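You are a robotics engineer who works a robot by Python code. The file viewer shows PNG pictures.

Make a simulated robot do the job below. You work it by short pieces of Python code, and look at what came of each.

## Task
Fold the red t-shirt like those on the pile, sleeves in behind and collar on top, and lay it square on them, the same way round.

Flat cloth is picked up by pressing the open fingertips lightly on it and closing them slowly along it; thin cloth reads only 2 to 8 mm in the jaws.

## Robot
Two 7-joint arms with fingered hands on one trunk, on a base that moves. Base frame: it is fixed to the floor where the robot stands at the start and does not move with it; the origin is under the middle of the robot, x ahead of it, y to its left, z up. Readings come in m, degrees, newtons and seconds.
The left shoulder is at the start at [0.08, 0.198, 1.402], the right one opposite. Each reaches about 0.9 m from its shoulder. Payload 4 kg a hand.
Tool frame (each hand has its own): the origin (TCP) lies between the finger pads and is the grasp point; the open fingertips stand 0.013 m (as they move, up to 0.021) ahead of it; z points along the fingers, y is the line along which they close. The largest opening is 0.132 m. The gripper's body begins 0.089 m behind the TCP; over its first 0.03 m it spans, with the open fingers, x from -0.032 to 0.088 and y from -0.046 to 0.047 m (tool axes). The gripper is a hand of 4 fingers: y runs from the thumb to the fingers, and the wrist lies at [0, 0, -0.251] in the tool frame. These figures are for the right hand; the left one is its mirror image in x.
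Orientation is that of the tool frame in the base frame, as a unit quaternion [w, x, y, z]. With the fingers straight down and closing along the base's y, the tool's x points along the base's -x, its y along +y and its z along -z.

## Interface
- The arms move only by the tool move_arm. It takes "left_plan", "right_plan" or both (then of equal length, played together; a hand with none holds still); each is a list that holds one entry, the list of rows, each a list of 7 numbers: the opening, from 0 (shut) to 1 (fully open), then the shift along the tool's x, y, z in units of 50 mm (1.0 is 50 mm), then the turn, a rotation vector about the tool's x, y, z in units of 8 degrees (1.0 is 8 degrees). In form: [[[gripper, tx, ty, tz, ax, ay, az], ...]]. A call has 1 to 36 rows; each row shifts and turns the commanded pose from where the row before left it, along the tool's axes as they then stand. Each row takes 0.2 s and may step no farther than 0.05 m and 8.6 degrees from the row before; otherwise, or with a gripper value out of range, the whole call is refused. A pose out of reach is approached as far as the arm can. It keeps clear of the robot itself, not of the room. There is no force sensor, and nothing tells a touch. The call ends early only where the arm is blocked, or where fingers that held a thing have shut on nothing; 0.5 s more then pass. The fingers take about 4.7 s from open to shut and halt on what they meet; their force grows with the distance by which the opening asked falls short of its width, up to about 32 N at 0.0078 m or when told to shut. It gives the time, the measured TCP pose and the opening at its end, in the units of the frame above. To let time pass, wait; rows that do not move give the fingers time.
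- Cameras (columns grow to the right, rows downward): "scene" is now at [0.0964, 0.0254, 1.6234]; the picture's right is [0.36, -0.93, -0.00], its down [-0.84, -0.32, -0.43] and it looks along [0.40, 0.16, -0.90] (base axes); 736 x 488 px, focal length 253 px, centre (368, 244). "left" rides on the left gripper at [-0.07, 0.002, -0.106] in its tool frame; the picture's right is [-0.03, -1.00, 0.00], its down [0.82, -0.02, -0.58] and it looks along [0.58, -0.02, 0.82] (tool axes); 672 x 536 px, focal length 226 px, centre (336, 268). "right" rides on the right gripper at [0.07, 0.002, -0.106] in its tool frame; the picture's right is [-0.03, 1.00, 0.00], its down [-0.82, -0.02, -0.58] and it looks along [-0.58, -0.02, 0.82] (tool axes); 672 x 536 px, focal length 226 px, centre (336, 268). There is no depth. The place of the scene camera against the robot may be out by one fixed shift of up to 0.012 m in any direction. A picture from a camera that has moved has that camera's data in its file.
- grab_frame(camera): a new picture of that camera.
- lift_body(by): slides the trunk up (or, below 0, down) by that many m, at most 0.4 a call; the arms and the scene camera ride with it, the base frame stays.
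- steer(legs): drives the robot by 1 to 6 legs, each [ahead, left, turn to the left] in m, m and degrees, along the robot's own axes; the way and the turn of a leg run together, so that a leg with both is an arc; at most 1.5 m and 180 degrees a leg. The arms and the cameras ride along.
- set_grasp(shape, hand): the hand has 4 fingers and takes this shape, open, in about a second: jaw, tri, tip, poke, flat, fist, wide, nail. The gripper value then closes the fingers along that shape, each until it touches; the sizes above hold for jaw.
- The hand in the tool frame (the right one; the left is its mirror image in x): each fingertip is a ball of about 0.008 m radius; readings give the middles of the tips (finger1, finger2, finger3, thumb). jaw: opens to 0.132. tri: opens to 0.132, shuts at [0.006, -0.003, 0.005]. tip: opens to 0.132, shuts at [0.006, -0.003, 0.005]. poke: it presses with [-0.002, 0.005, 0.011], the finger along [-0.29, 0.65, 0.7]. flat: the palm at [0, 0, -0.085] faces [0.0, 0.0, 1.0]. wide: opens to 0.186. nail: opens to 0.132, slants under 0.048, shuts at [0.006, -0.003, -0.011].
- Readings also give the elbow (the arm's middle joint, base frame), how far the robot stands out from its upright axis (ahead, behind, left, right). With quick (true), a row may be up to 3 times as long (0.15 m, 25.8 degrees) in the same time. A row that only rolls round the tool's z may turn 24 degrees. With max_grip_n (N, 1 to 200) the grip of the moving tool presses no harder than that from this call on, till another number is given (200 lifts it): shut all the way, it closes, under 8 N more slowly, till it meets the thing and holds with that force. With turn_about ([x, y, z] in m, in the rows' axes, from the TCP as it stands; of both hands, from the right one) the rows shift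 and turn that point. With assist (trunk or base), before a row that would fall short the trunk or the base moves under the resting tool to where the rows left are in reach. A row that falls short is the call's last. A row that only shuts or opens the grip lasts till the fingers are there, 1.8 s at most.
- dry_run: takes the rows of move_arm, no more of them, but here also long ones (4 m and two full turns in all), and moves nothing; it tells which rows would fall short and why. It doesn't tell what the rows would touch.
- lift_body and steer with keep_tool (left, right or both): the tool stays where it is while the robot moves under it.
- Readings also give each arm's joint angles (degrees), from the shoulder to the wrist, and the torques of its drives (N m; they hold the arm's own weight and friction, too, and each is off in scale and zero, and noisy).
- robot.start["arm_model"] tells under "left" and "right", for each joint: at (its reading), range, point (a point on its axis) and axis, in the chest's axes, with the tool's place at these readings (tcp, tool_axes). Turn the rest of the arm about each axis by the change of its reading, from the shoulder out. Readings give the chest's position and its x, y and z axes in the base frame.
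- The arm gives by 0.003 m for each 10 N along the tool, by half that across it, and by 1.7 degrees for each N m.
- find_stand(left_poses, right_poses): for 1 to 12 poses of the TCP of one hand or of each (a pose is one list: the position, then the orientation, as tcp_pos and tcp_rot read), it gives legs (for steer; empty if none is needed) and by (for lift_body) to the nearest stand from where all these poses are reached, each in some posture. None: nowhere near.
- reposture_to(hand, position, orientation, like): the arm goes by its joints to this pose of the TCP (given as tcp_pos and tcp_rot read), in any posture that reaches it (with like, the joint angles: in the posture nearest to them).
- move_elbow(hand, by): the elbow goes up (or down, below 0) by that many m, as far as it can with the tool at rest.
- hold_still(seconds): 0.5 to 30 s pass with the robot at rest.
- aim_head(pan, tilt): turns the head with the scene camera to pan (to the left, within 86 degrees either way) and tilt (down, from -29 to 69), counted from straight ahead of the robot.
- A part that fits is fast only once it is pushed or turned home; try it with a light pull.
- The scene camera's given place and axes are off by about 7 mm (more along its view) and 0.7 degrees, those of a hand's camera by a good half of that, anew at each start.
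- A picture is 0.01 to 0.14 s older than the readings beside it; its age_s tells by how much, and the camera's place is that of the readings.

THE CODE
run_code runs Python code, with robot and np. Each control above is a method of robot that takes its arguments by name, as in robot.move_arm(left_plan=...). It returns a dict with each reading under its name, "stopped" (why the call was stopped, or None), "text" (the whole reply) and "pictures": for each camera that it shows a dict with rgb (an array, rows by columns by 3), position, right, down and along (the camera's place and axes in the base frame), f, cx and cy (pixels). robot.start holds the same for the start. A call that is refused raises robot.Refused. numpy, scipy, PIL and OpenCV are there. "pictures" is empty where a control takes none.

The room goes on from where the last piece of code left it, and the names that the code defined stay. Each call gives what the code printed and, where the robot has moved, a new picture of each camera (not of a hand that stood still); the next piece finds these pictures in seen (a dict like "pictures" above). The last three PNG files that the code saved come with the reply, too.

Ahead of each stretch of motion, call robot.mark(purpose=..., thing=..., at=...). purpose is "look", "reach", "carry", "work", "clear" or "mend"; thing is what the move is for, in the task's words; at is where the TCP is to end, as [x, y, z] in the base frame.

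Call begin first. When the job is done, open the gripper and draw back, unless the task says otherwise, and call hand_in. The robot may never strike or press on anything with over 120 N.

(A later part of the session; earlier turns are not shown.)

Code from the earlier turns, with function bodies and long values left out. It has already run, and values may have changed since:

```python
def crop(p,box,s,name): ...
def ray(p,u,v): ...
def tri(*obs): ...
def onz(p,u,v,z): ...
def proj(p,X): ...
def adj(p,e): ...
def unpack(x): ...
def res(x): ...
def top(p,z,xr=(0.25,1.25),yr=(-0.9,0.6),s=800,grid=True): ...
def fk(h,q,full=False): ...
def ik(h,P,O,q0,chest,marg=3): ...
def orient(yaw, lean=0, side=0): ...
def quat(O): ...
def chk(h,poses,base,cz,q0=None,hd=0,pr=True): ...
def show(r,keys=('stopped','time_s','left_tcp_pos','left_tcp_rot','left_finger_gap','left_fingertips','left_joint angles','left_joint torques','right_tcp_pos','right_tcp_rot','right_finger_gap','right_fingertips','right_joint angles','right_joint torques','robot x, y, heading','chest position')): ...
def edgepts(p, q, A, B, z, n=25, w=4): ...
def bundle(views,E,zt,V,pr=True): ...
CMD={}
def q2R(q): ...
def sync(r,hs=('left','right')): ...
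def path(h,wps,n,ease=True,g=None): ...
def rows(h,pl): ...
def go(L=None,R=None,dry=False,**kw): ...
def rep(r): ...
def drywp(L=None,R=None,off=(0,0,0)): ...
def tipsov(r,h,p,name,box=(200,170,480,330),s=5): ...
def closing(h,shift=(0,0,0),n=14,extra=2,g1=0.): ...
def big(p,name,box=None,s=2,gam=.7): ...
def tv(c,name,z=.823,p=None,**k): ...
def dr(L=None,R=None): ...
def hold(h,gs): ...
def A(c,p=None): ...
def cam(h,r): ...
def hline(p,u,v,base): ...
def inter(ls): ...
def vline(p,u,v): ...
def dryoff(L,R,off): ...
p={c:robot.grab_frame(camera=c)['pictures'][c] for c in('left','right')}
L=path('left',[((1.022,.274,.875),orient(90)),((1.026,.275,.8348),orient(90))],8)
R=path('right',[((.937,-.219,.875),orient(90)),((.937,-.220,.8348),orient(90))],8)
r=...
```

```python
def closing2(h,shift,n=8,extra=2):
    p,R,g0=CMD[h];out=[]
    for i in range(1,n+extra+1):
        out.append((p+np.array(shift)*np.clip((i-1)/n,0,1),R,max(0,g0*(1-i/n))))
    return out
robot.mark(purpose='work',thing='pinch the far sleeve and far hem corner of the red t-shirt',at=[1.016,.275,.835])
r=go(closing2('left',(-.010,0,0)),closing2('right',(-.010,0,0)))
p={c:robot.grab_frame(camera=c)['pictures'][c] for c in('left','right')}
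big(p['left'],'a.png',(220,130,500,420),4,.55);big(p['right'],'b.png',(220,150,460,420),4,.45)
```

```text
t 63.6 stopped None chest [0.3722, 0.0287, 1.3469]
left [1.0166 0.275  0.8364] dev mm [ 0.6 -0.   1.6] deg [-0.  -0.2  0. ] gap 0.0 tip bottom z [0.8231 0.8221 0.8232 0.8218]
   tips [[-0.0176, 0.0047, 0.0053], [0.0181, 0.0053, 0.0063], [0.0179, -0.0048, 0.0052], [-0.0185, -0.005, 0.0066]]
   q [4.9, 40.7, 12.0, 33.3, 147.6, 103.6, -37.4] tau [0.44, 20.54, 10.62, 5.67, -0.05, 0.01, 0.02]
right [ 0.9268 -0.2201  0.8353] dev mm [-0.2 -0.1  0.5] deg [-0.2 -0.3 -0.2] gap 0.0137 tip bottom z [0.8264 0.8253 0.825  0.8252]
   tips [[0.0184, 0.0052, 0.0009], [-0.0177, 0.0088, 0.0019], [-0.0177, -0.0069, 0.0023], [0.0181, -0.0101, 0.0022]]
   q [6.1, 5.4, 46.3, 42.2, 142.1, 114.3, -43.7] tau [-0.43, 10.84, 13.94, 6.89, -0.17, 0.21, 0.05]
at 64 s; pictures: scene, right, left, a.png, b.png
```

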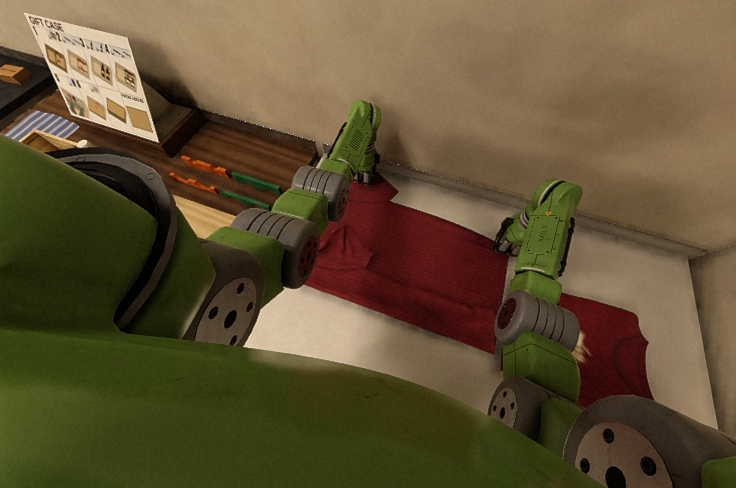

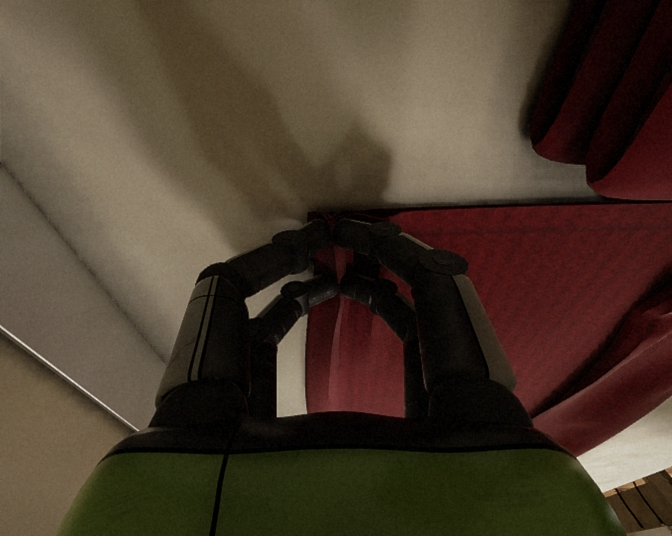

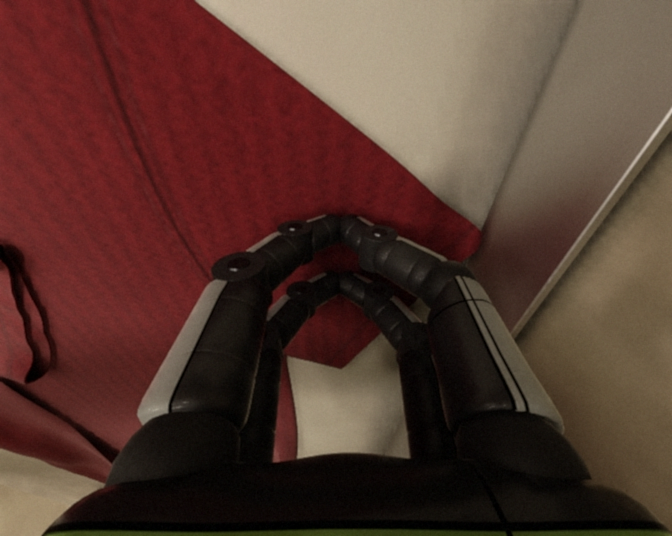

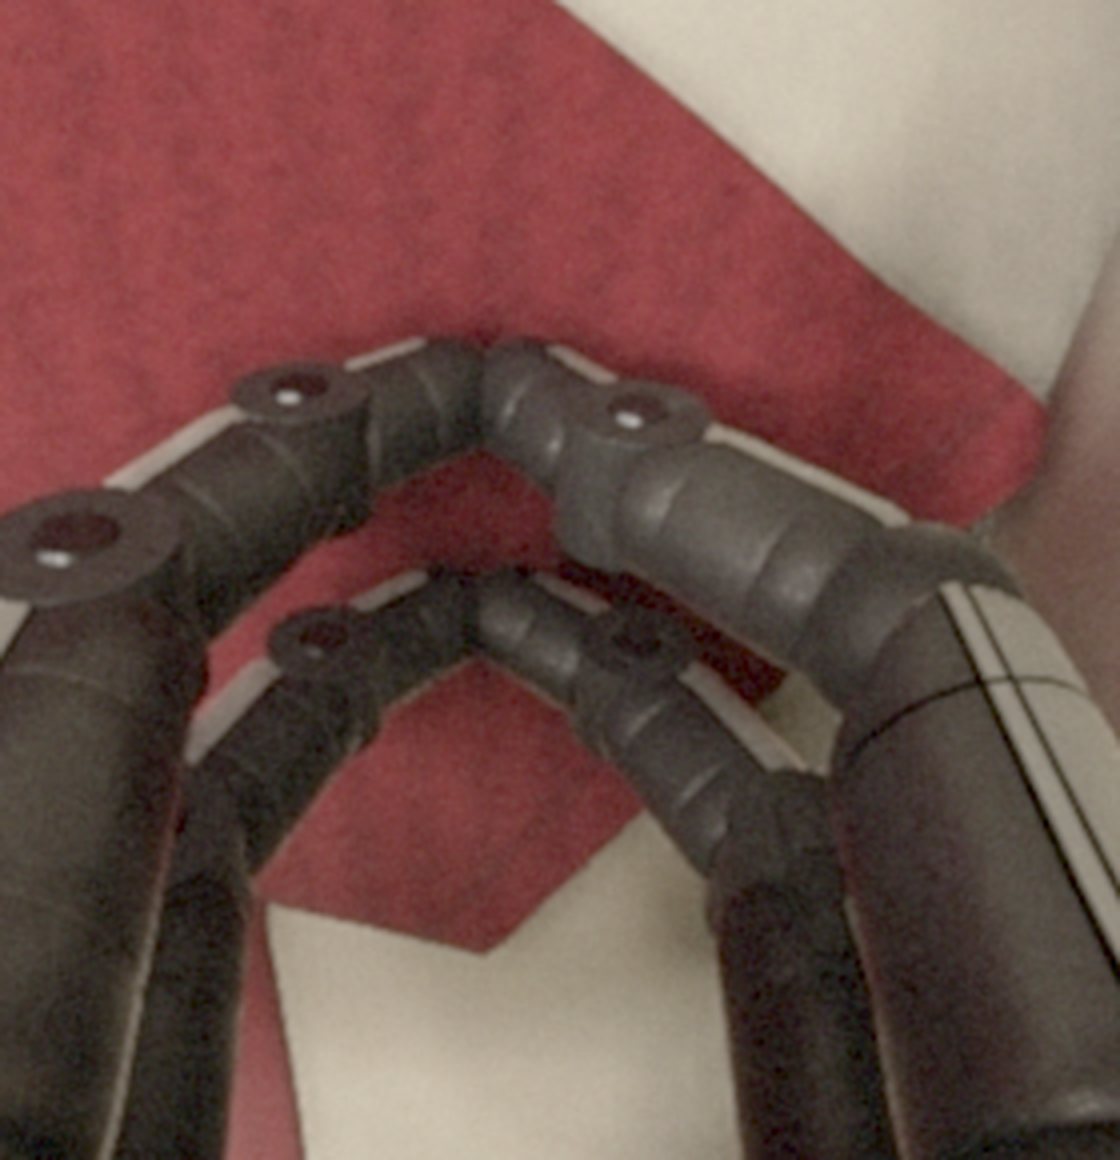

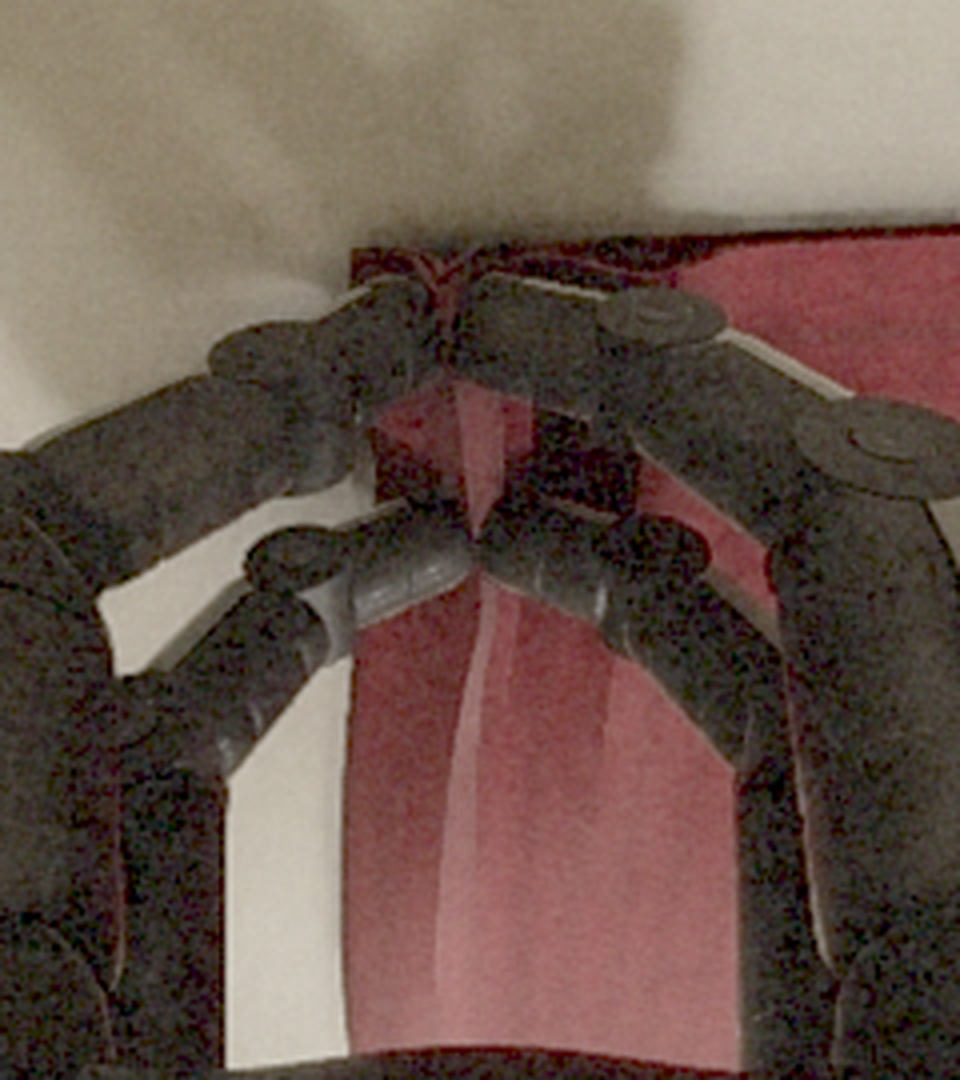

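```python
p0,R0,_=CMD['left']
L=path('left',[((.975,.277,.834),R0)],6)
CMD0=CMD['left'];CMD['left']=list(L[-1]);L+=path('left',[((.980,.277,.853),R0),((1.008,.277,.858),R0)],9,g=[0,.04,.08,.12,.17,.21,.26,.30,.35]);CMD['left']=CMD0
if dr(L):
    robot.mark(purpose='mend',thing='far sleeve of the red t-shirt',at=[1.01,.277,.835])
    r=go(L)
    p={c:robot.grab_frame(camera=c)['pictures'][c] for c in('left','scene')}
    tv('left','a.png',p=p,xr=(.8,1.15),yr=(.05,.42),s=2800);tv('scene','b.png',p=p,xr=(.5,1.15),yr=(-.4,.55),s=1300)
```

```text
every row is in reach
t 67.2 stopped None chest [0.3727, 0.029, 1.3469]
left [1.0074 0.2768 0.8586] dev mm [-0.6 -0.2  0.6] deg [0. 0. 0.] gap 0.0446 tip bottom z [0.8442 0.8452 0.8443 0.8441]
   tips [[-0.0177, 0.0311, 0.0064], [0.0176, 0.0303, 0.0054], [0.0185, -0.0309, 0.0063], [-0.0189, -0.0313, 0.0065]]
   q [5.2, 34.5, 19.1, 38.3, 143.5, 112.0, -41.8] tau [0.59, 22.21, 12.19, 6.93, -0.06, 0.02, -0.03]
right [ 0.9269 -0.22    0.8353] dev mm [-0.1  0.   0.5] deg [-0.2 -0.3 -0.2] gap 0.0137 tip bottom z [0.8264 0.8253 0.825  0.8252]
   tips [[0.0184, 0.0052, 0.0009], [-0.0177, 0.0088, 0.0019], [-0.0177, -0.0069, 0.0023], [0.0181, -0.0101, 0.0022]]
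   q [6.1, 5.3, 46.3, 42.2, 142.1, 114.4, -43.8] tau [-0.29, 10.57, 14.37, 7.6, -0.1, 0.14, 0.06]
at 67 s; pictures: scene, left, a.png, b.png
```

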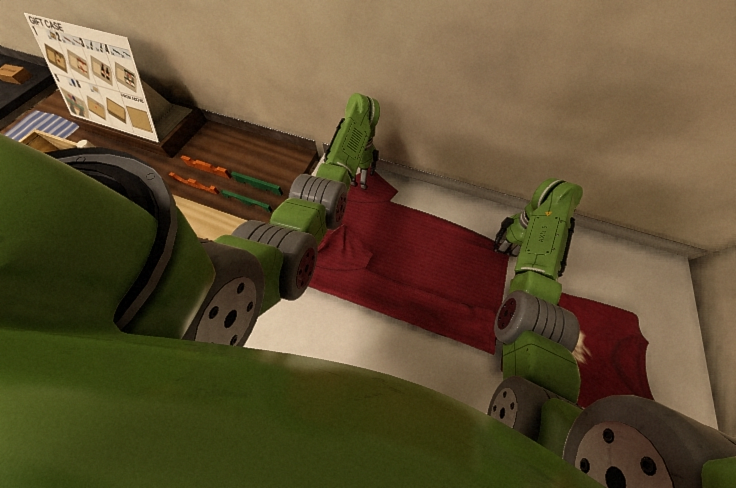

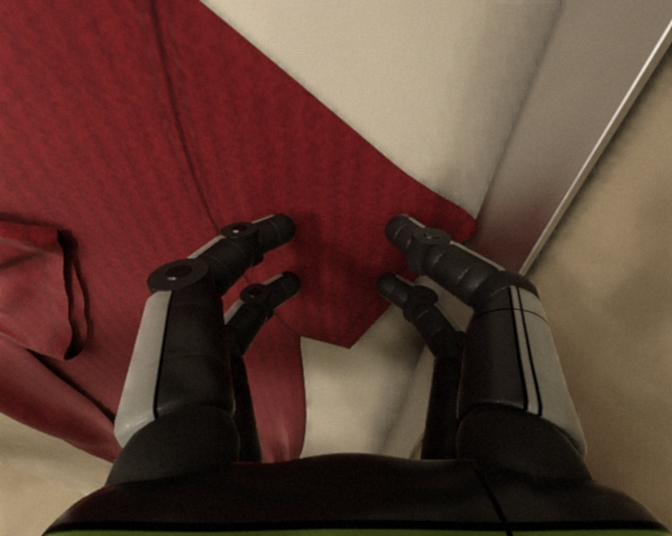

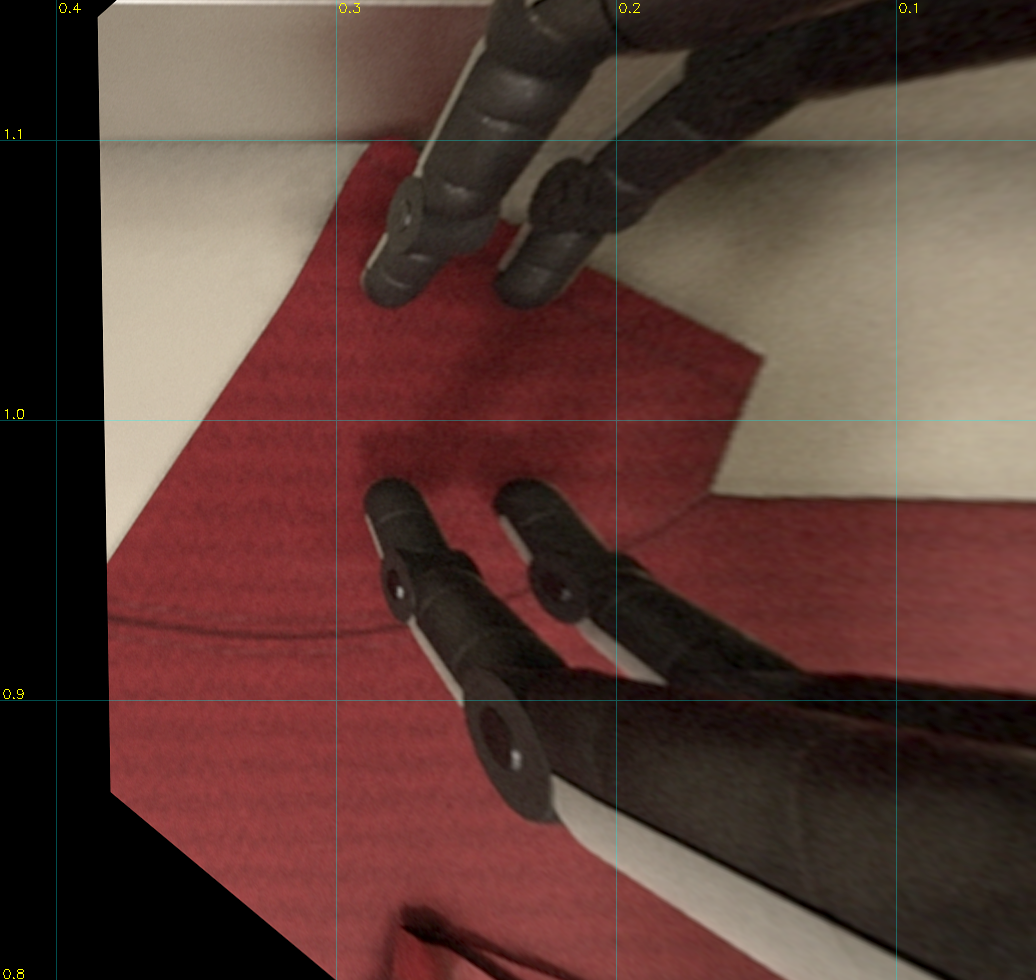

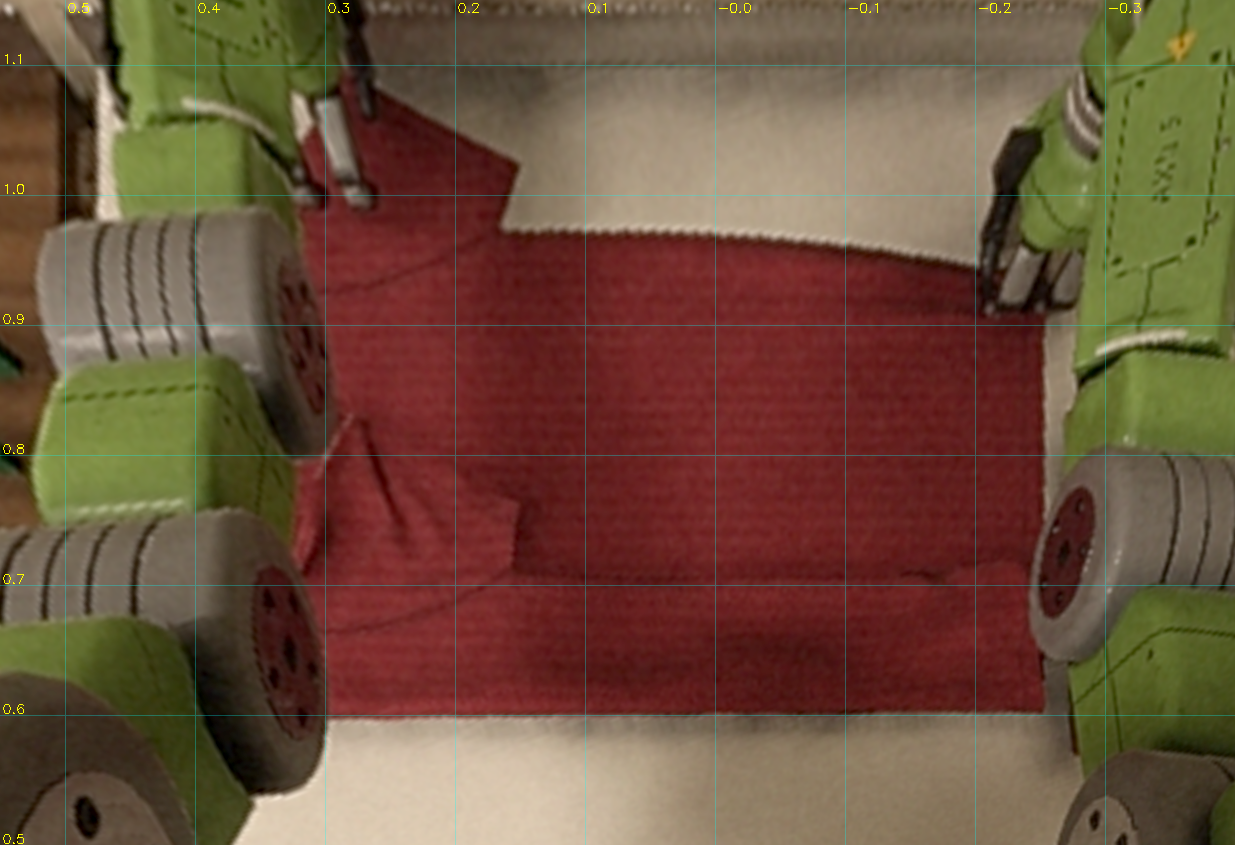

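```python
L=path('left',[((1.021,.265,.846),orient(90)),((1.023,.263,.8335),orient(90))],6,g=[.39,.43,.46,.46,.46,.46])
if dr(L):
    r=go(L);print(r['stands out'])
    r=go(closing2('left',(-.004,0,0),n=13))
    p={c:robot.grab_frame(camera=c)['pictures'][c] for c in('left',)}
    big(p['left'],'a.png',(200,100,520,420),4,.55)
```

```text
every row is in reach
t 68.9 stopped None chest [0.3719, 0.0286, 1.3469]
left [1.023  0.2628 0.8357] dev mm [-0.  -0.2  2.2] deg [0. 0. 0.] gap 0.0601 tip bottom z [0.8218 0.8225 0.8234 0.8211]
   tips [[-0.0185, 0.0378, 0.0059], [0.0179, 0.038, 0.0052], [0.0176, -0.0384, 0.0043], [-0.0189, -0.0377, 0.0066]]
   q [3.7, 44.0, 9.1, 31.3, 148.6, 101.5, -35.1] tau [-0.55, 21.88, 10.1, 5.17, 0.24, -0.12, 0.04]
right [ 0.9265 -0.2201  0.8354] dev mm [-0.5 -0.1  0.6] deg [-0.2 -0.3 -0.2] gap 0.0137 tip bottom z [0.8265 0.8254 0.8251 0.8253]
   tips [[0.0184, 0.0052, 0.0009], [-0.0177, 0.0088, 0.0019], [-0.0177, -0.0069, 0.0023], [0.0181, -0.0101, 0.0022]]
   q [6.1, 5.4, 46.3, 42.2, 142.1, 114.3, -43.7] tau [-0.62, 10.99, 14.48, 7.3, -0.11, 0.08, 0.09]
[0.72, 0.28, 0.33, 0.34]
t 75.8 stopped None chest [0.3727, 0.0288, 1.3469]
left [1.0195 0.2628 0.8343] dev mm [ 0.5 -0.2  0.8] deg [-0.  -0.2  0. ] gap 0.0086 tip bottom z [0.824  0.8234 0.8234 0.8228]
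   tips [[-0.0181, 0.0059, 0.0023], [0.0179, 0.0068, 0.0029], [0.0176, -0.0078, 0.0029], [-0.0179, -0.0099, 0.0035]]
   q [3.7, 41.8, 10.7, 32.9, 148.0, 102.7, -35.7] tau [0.41, 21.23, 10.19, 5.14, -0.18, 0.3, 0.0]
right [ 0.927  -0.2201  0.8352] dev mm [ 0.  -0.1  0.4] deg [-0.2 -0.3 -0.2] gap 0.0137 tip bottom z [0.8263 0.8252 0.8249 0.8251]
   tips [[0.0184, 0.0052, 0.0009], [-0.0177, 0.0088, 0.0019], [-0.0177, -0.0069, 0.0023], [0.0181, -0.0101, 0.0022]]
   q [6.1, 5.3, 46.3, 42.2, 142.1, 114.4, -43.8] tau [-0.34, 10.48, 14.12, 7.79, -0.13, 0.14, 0.04]
at 76 s; pictures: scene, left, a.png
```

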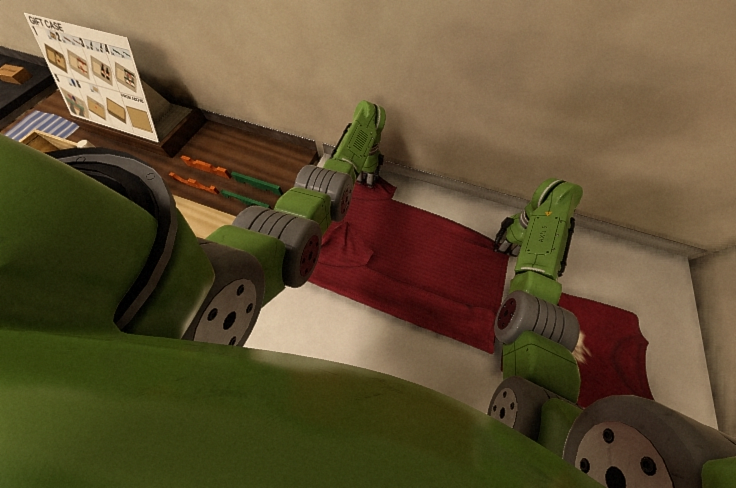

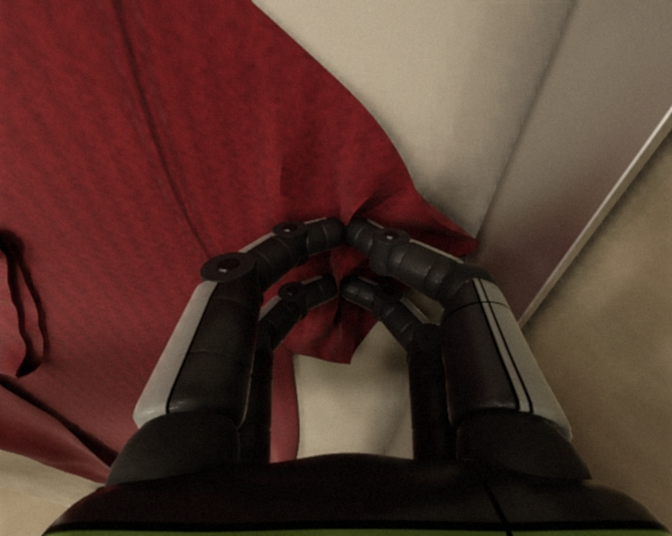

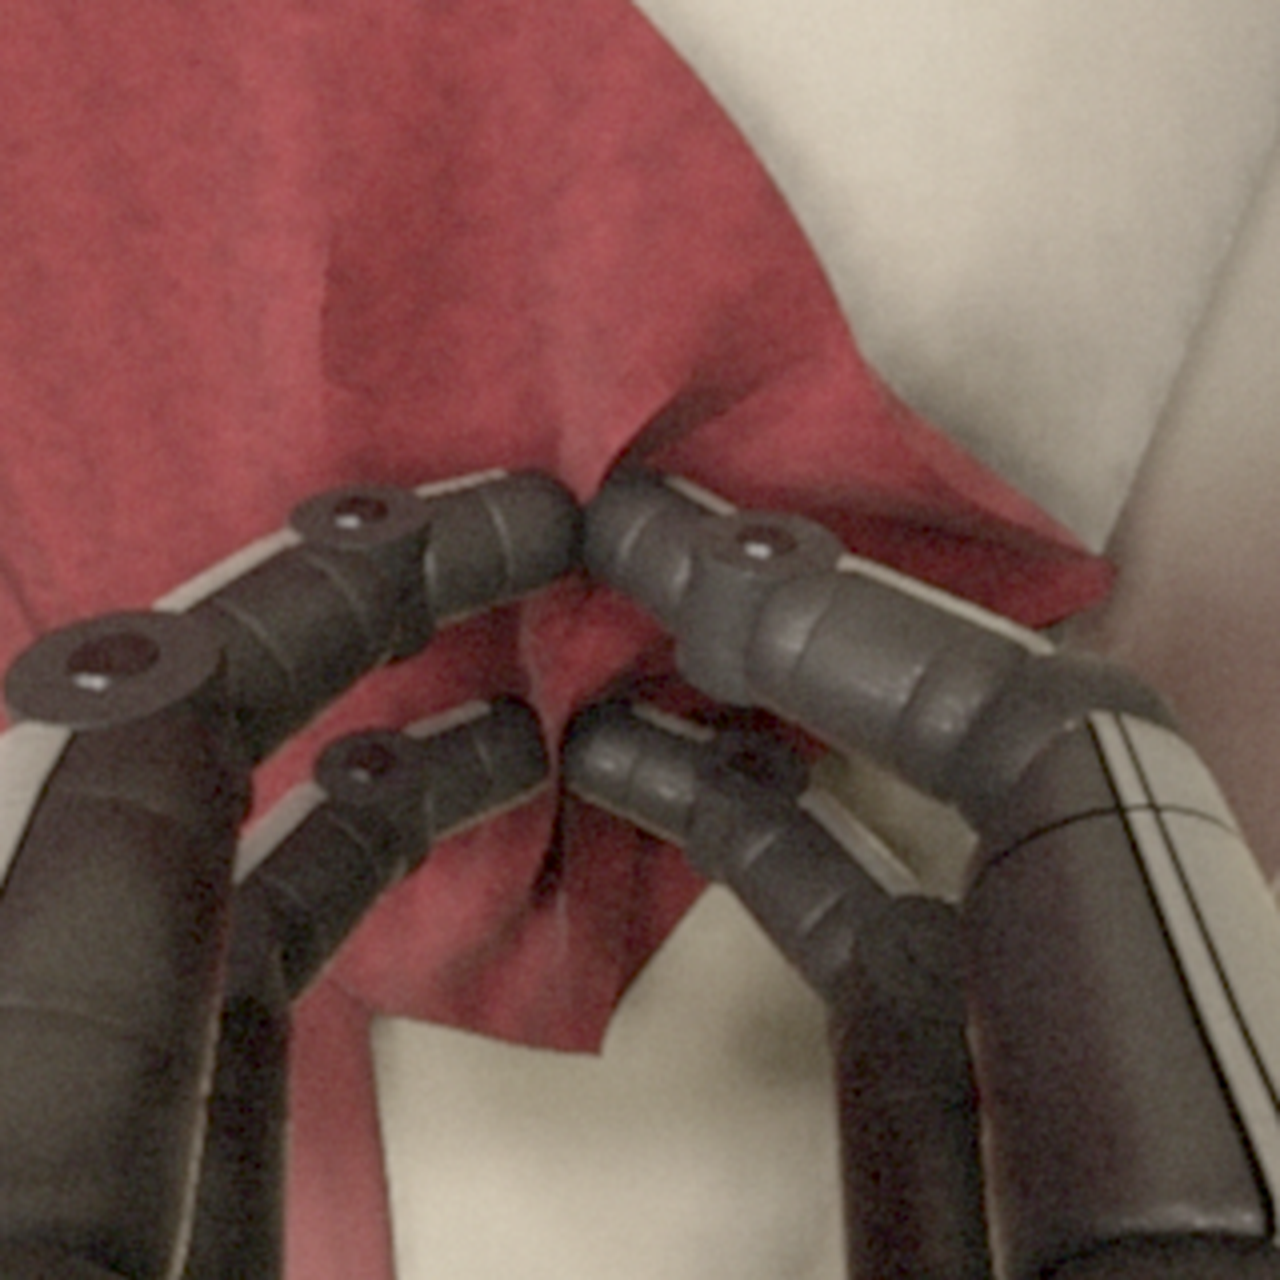

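```python
tv('scene','b.png',xr=(.5,1.15),yr=(-.4,.55),s=1300)
L=path('left',[((1.000,.264,.880),orient(90,4)),((.945,.266,.930),orient(90,10)),((.872,.268,.958),orient(90,15)),((.835,.268,.950),orient(90,18))],13)
R=path('right',[((.918,-.220,.855),orient(90,4)),((.898,-.220,.874),orient(90,10)),((.872,-.220,.884),orient(90,18)),((.858,-.220,.883),orient(90,22))],13)
if dr(L,R):
    robot.mark(purpose='work',thing='fold the far side and sleeve of the red t-shirt in',at=[.74,.268,.865])
    r=go(L,R)
```

```text
every row is in reach
t 79.0 stopped None chest [0.3706, 0.0288, 1.3468]
left [0.8338 0.2683 0.9503] dev mm [-1.2  0.3  0.3] deg [ 0.   0.1 -0.2] gap 0.0079 tip bottom z [0.9424 0.9374 0.9431 0.9413]
   tips [[-0.018, -0.0008, 0.0002], [0.0179, 0.0068, 0.0029], [0.0185, -0.0093, 0.0021], [-0.017, -0.0119, 0.0049]]
   q [7.9, -26.1, 51.5, 96.4, 135.0, 131.0, -54.7] tau [0.07, 8.69, 10.38, 6.4, -0.18, -0.19, -0.03]
right [ 0.8578 -0.2201  0.8842] dev mm [-0.2 -0.1  1.2] deg [-0.2 -0.2  0.2] gap 0.0122 tip bottom z [0.8755 0.8711 0.8766 0.8773]
   tips [[0.0179, 0.0021, 0.0], [-0.0177, 0.0088, 0.0019], [-0.0177, -0.0069, 0.0023], [0.0176, -0.0105, 0.0032]]
   q [9.3, -32.1, 56.8, 81.5, 151.9, 101.5, -40.6] tau [0.43, 3.33, 11.4, 6.99, -0.06, 0.11, 0.04]
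at 79 s; pictures: scene, right, left, b.png
```

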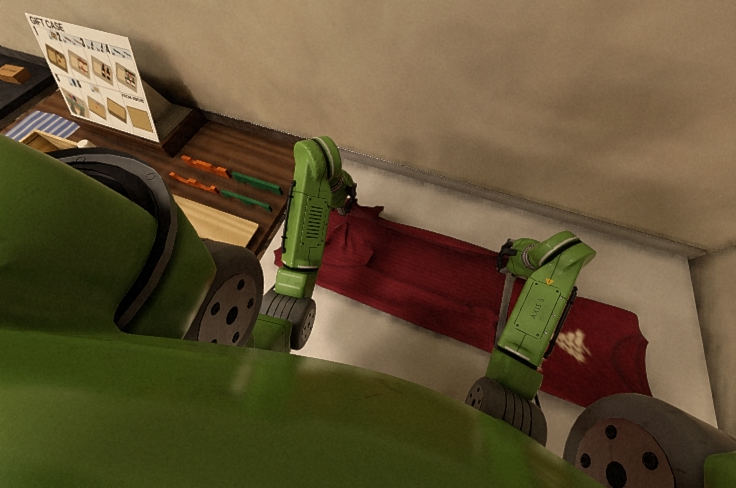

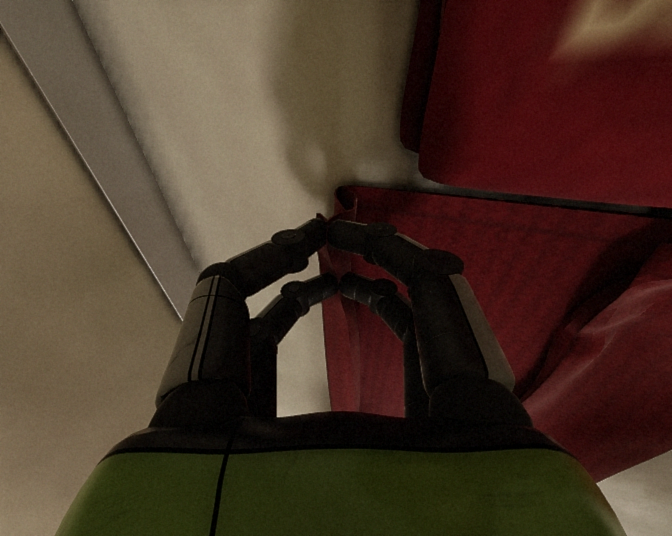

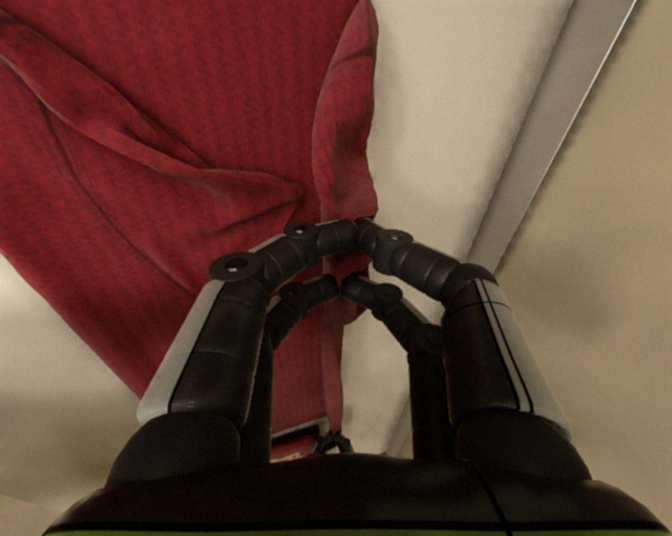

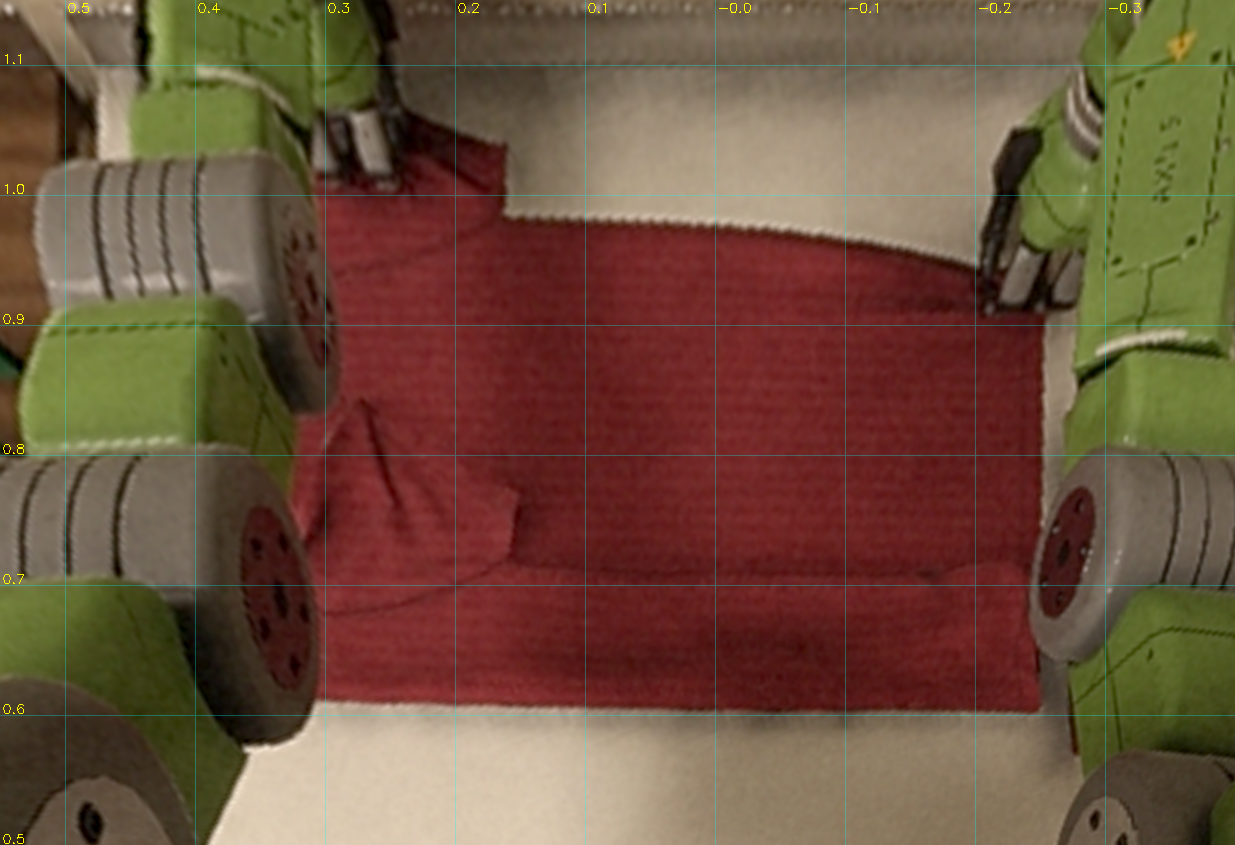

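```python
tv('scene','a.png',xr=(.5,1.1),yr=(-.4,.55),s=1300,z=.83);tv('left','b.png',xr=(.55,1.05),yr=(0,.45),s=2200,z=.83);tv('right','c.png',xr=(.55,1.0),yr=(-.35,0),s=2200,z=.83)
```

```text
at 79 s; pictures: a.png, b.png, c.png
```

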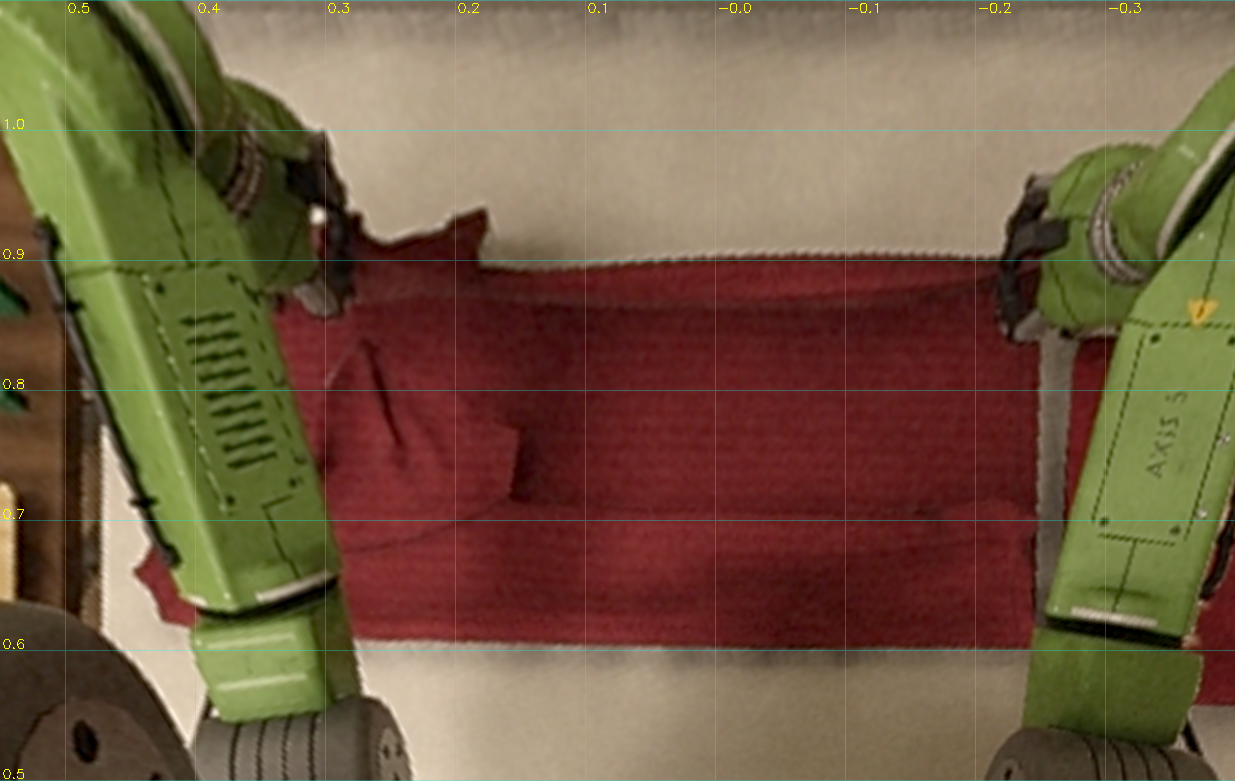

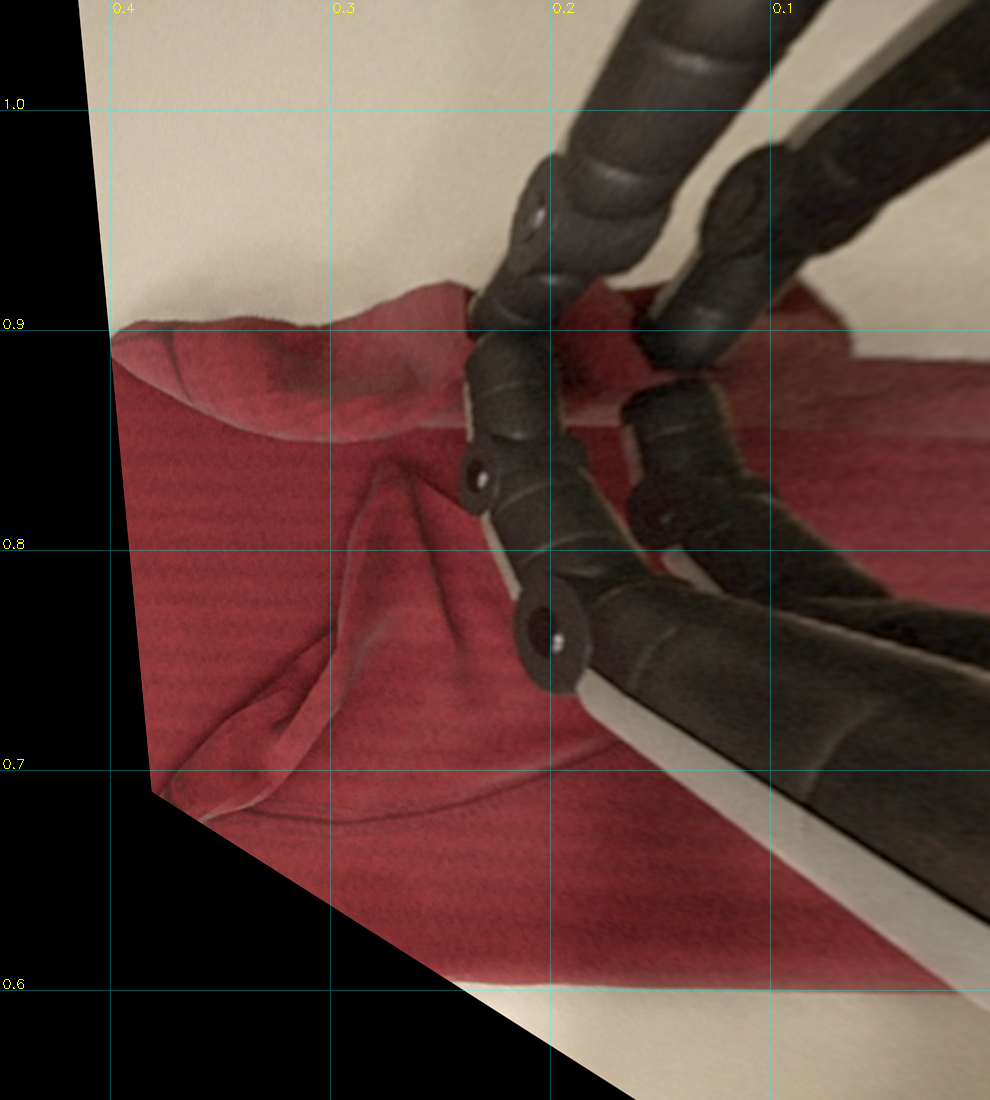

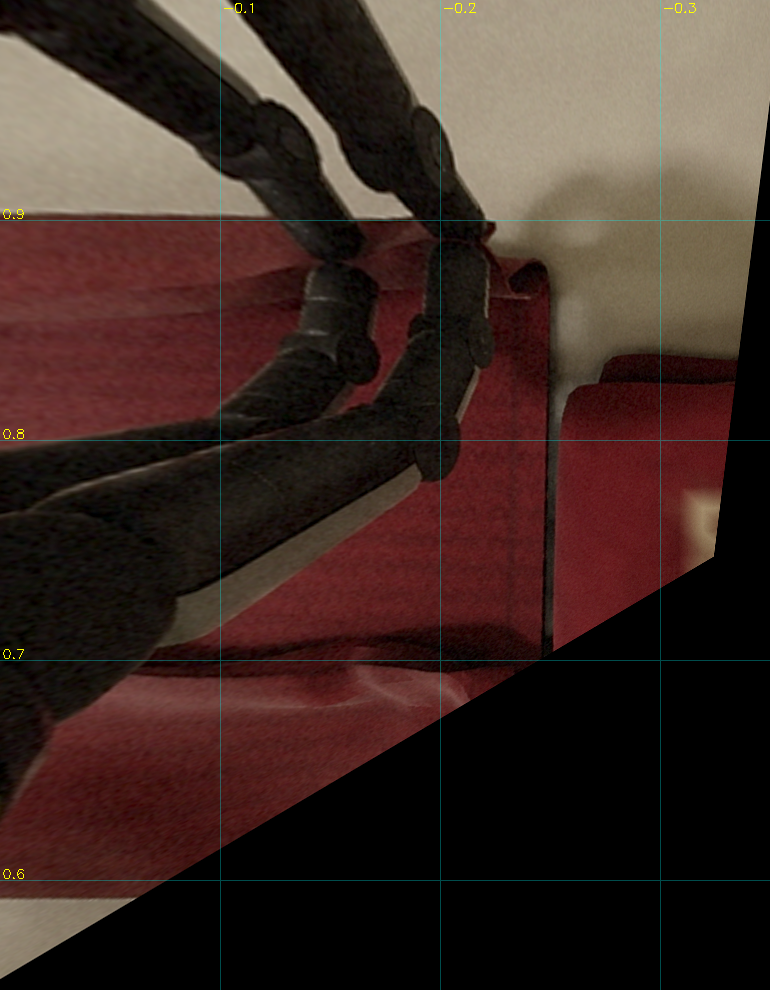

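```python
for lr,ll in((45,25),(38,22),(32,18)):
    L=path('left',[((.790,.270,.920),orient(90,(18+ll)/2)),((.752,.272,.868),orient(90,ll))],8)
    R=path('right',[((.833,-.220,.872),orient(90,(22+lr)/2)),((.812,-.220,.855),orient(90,lr))],8)
    if dr(L,R):
        r=go(L,R);break
p={c:robot.grab_frame(camera=c)['pictures'][c] for c in('left','right','scene')}
tv('scene','a.png',p=p,xr=(.5,1.1),yr=(-.4,.55),s=1300,z=.835);big(p['left'],'b.png',(150,0,600,420),2,.55);big(p['right'],'c.png',(220,130,500,420),4,.45)
```

```text
right hand would fall short: row 6, 7, 8 (row 6: joint 5 at its end (1 is at the shoulder); short by 0.01 m and 4.0 degrees; the last pose is in reach with the trunk moved by -0.1 m; with assist the robot looks for a place from which the rows are in reach)
right hand would fall short: row 8 (row 8: joint 3, 5 at its end (1 is at the shoulder); short by 0.005 m and 2.0 degrees; another posture of the arm reaches the last pose; with assist the robot looks for a place from which the rows are in reach)
every row is in reach
t 84.2 stopped stopped in row 8 (right hand): the arm was blocked; the commanded pose is now the measured one chest [0.3697, 0.0289, 1.3448]
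left [0.7583 0.2714 0.8827] dev mm [ 6.3 -0.6 14.7] deg [-0.1  0.1 -0.3] gap 0.0079 tip bottom z [0.8747 0.8699 0.8756 0.8737]
   tips [[-0.018, -0.0008, 0.0002], [0.0179, 0.0068, 0.0029], [0.0185, -0.0093, 0.0021], [-0.017, -0.0119, 0.0049]]
   q [11.1, -39.0, 41.5, 108.2, 146.0, 113.8, -48.0] tau [0.22, 2.95, 8.03, 6.96, -0.01, -0.33, 0.0]
right [ 0.8187 -0.2209  0.8627] dev mm [ 6.7 -0.9  7.7] deg [-0.   1.3  0. ] gap 0.0101 tip bottom z [0.854  0.8486 0.8553 0.8572]
   tips [[0.0181, 0.0014, 0.0], [-0.0177, 0.0088, 0.0019], [-0.0187, -0.0071, 0.0035], [0.018, -0.0098, 0.0029]]
   q [12.2, -41.9, 47.5, 95.4, 162.2, 84.2, -37.0] tau [-1.99, -0.45, 10.12, 8.13, -0.06, -0.47, 0.07]
at 85 s; pictures: scene, right, left, a.png, b.png, c.png
```

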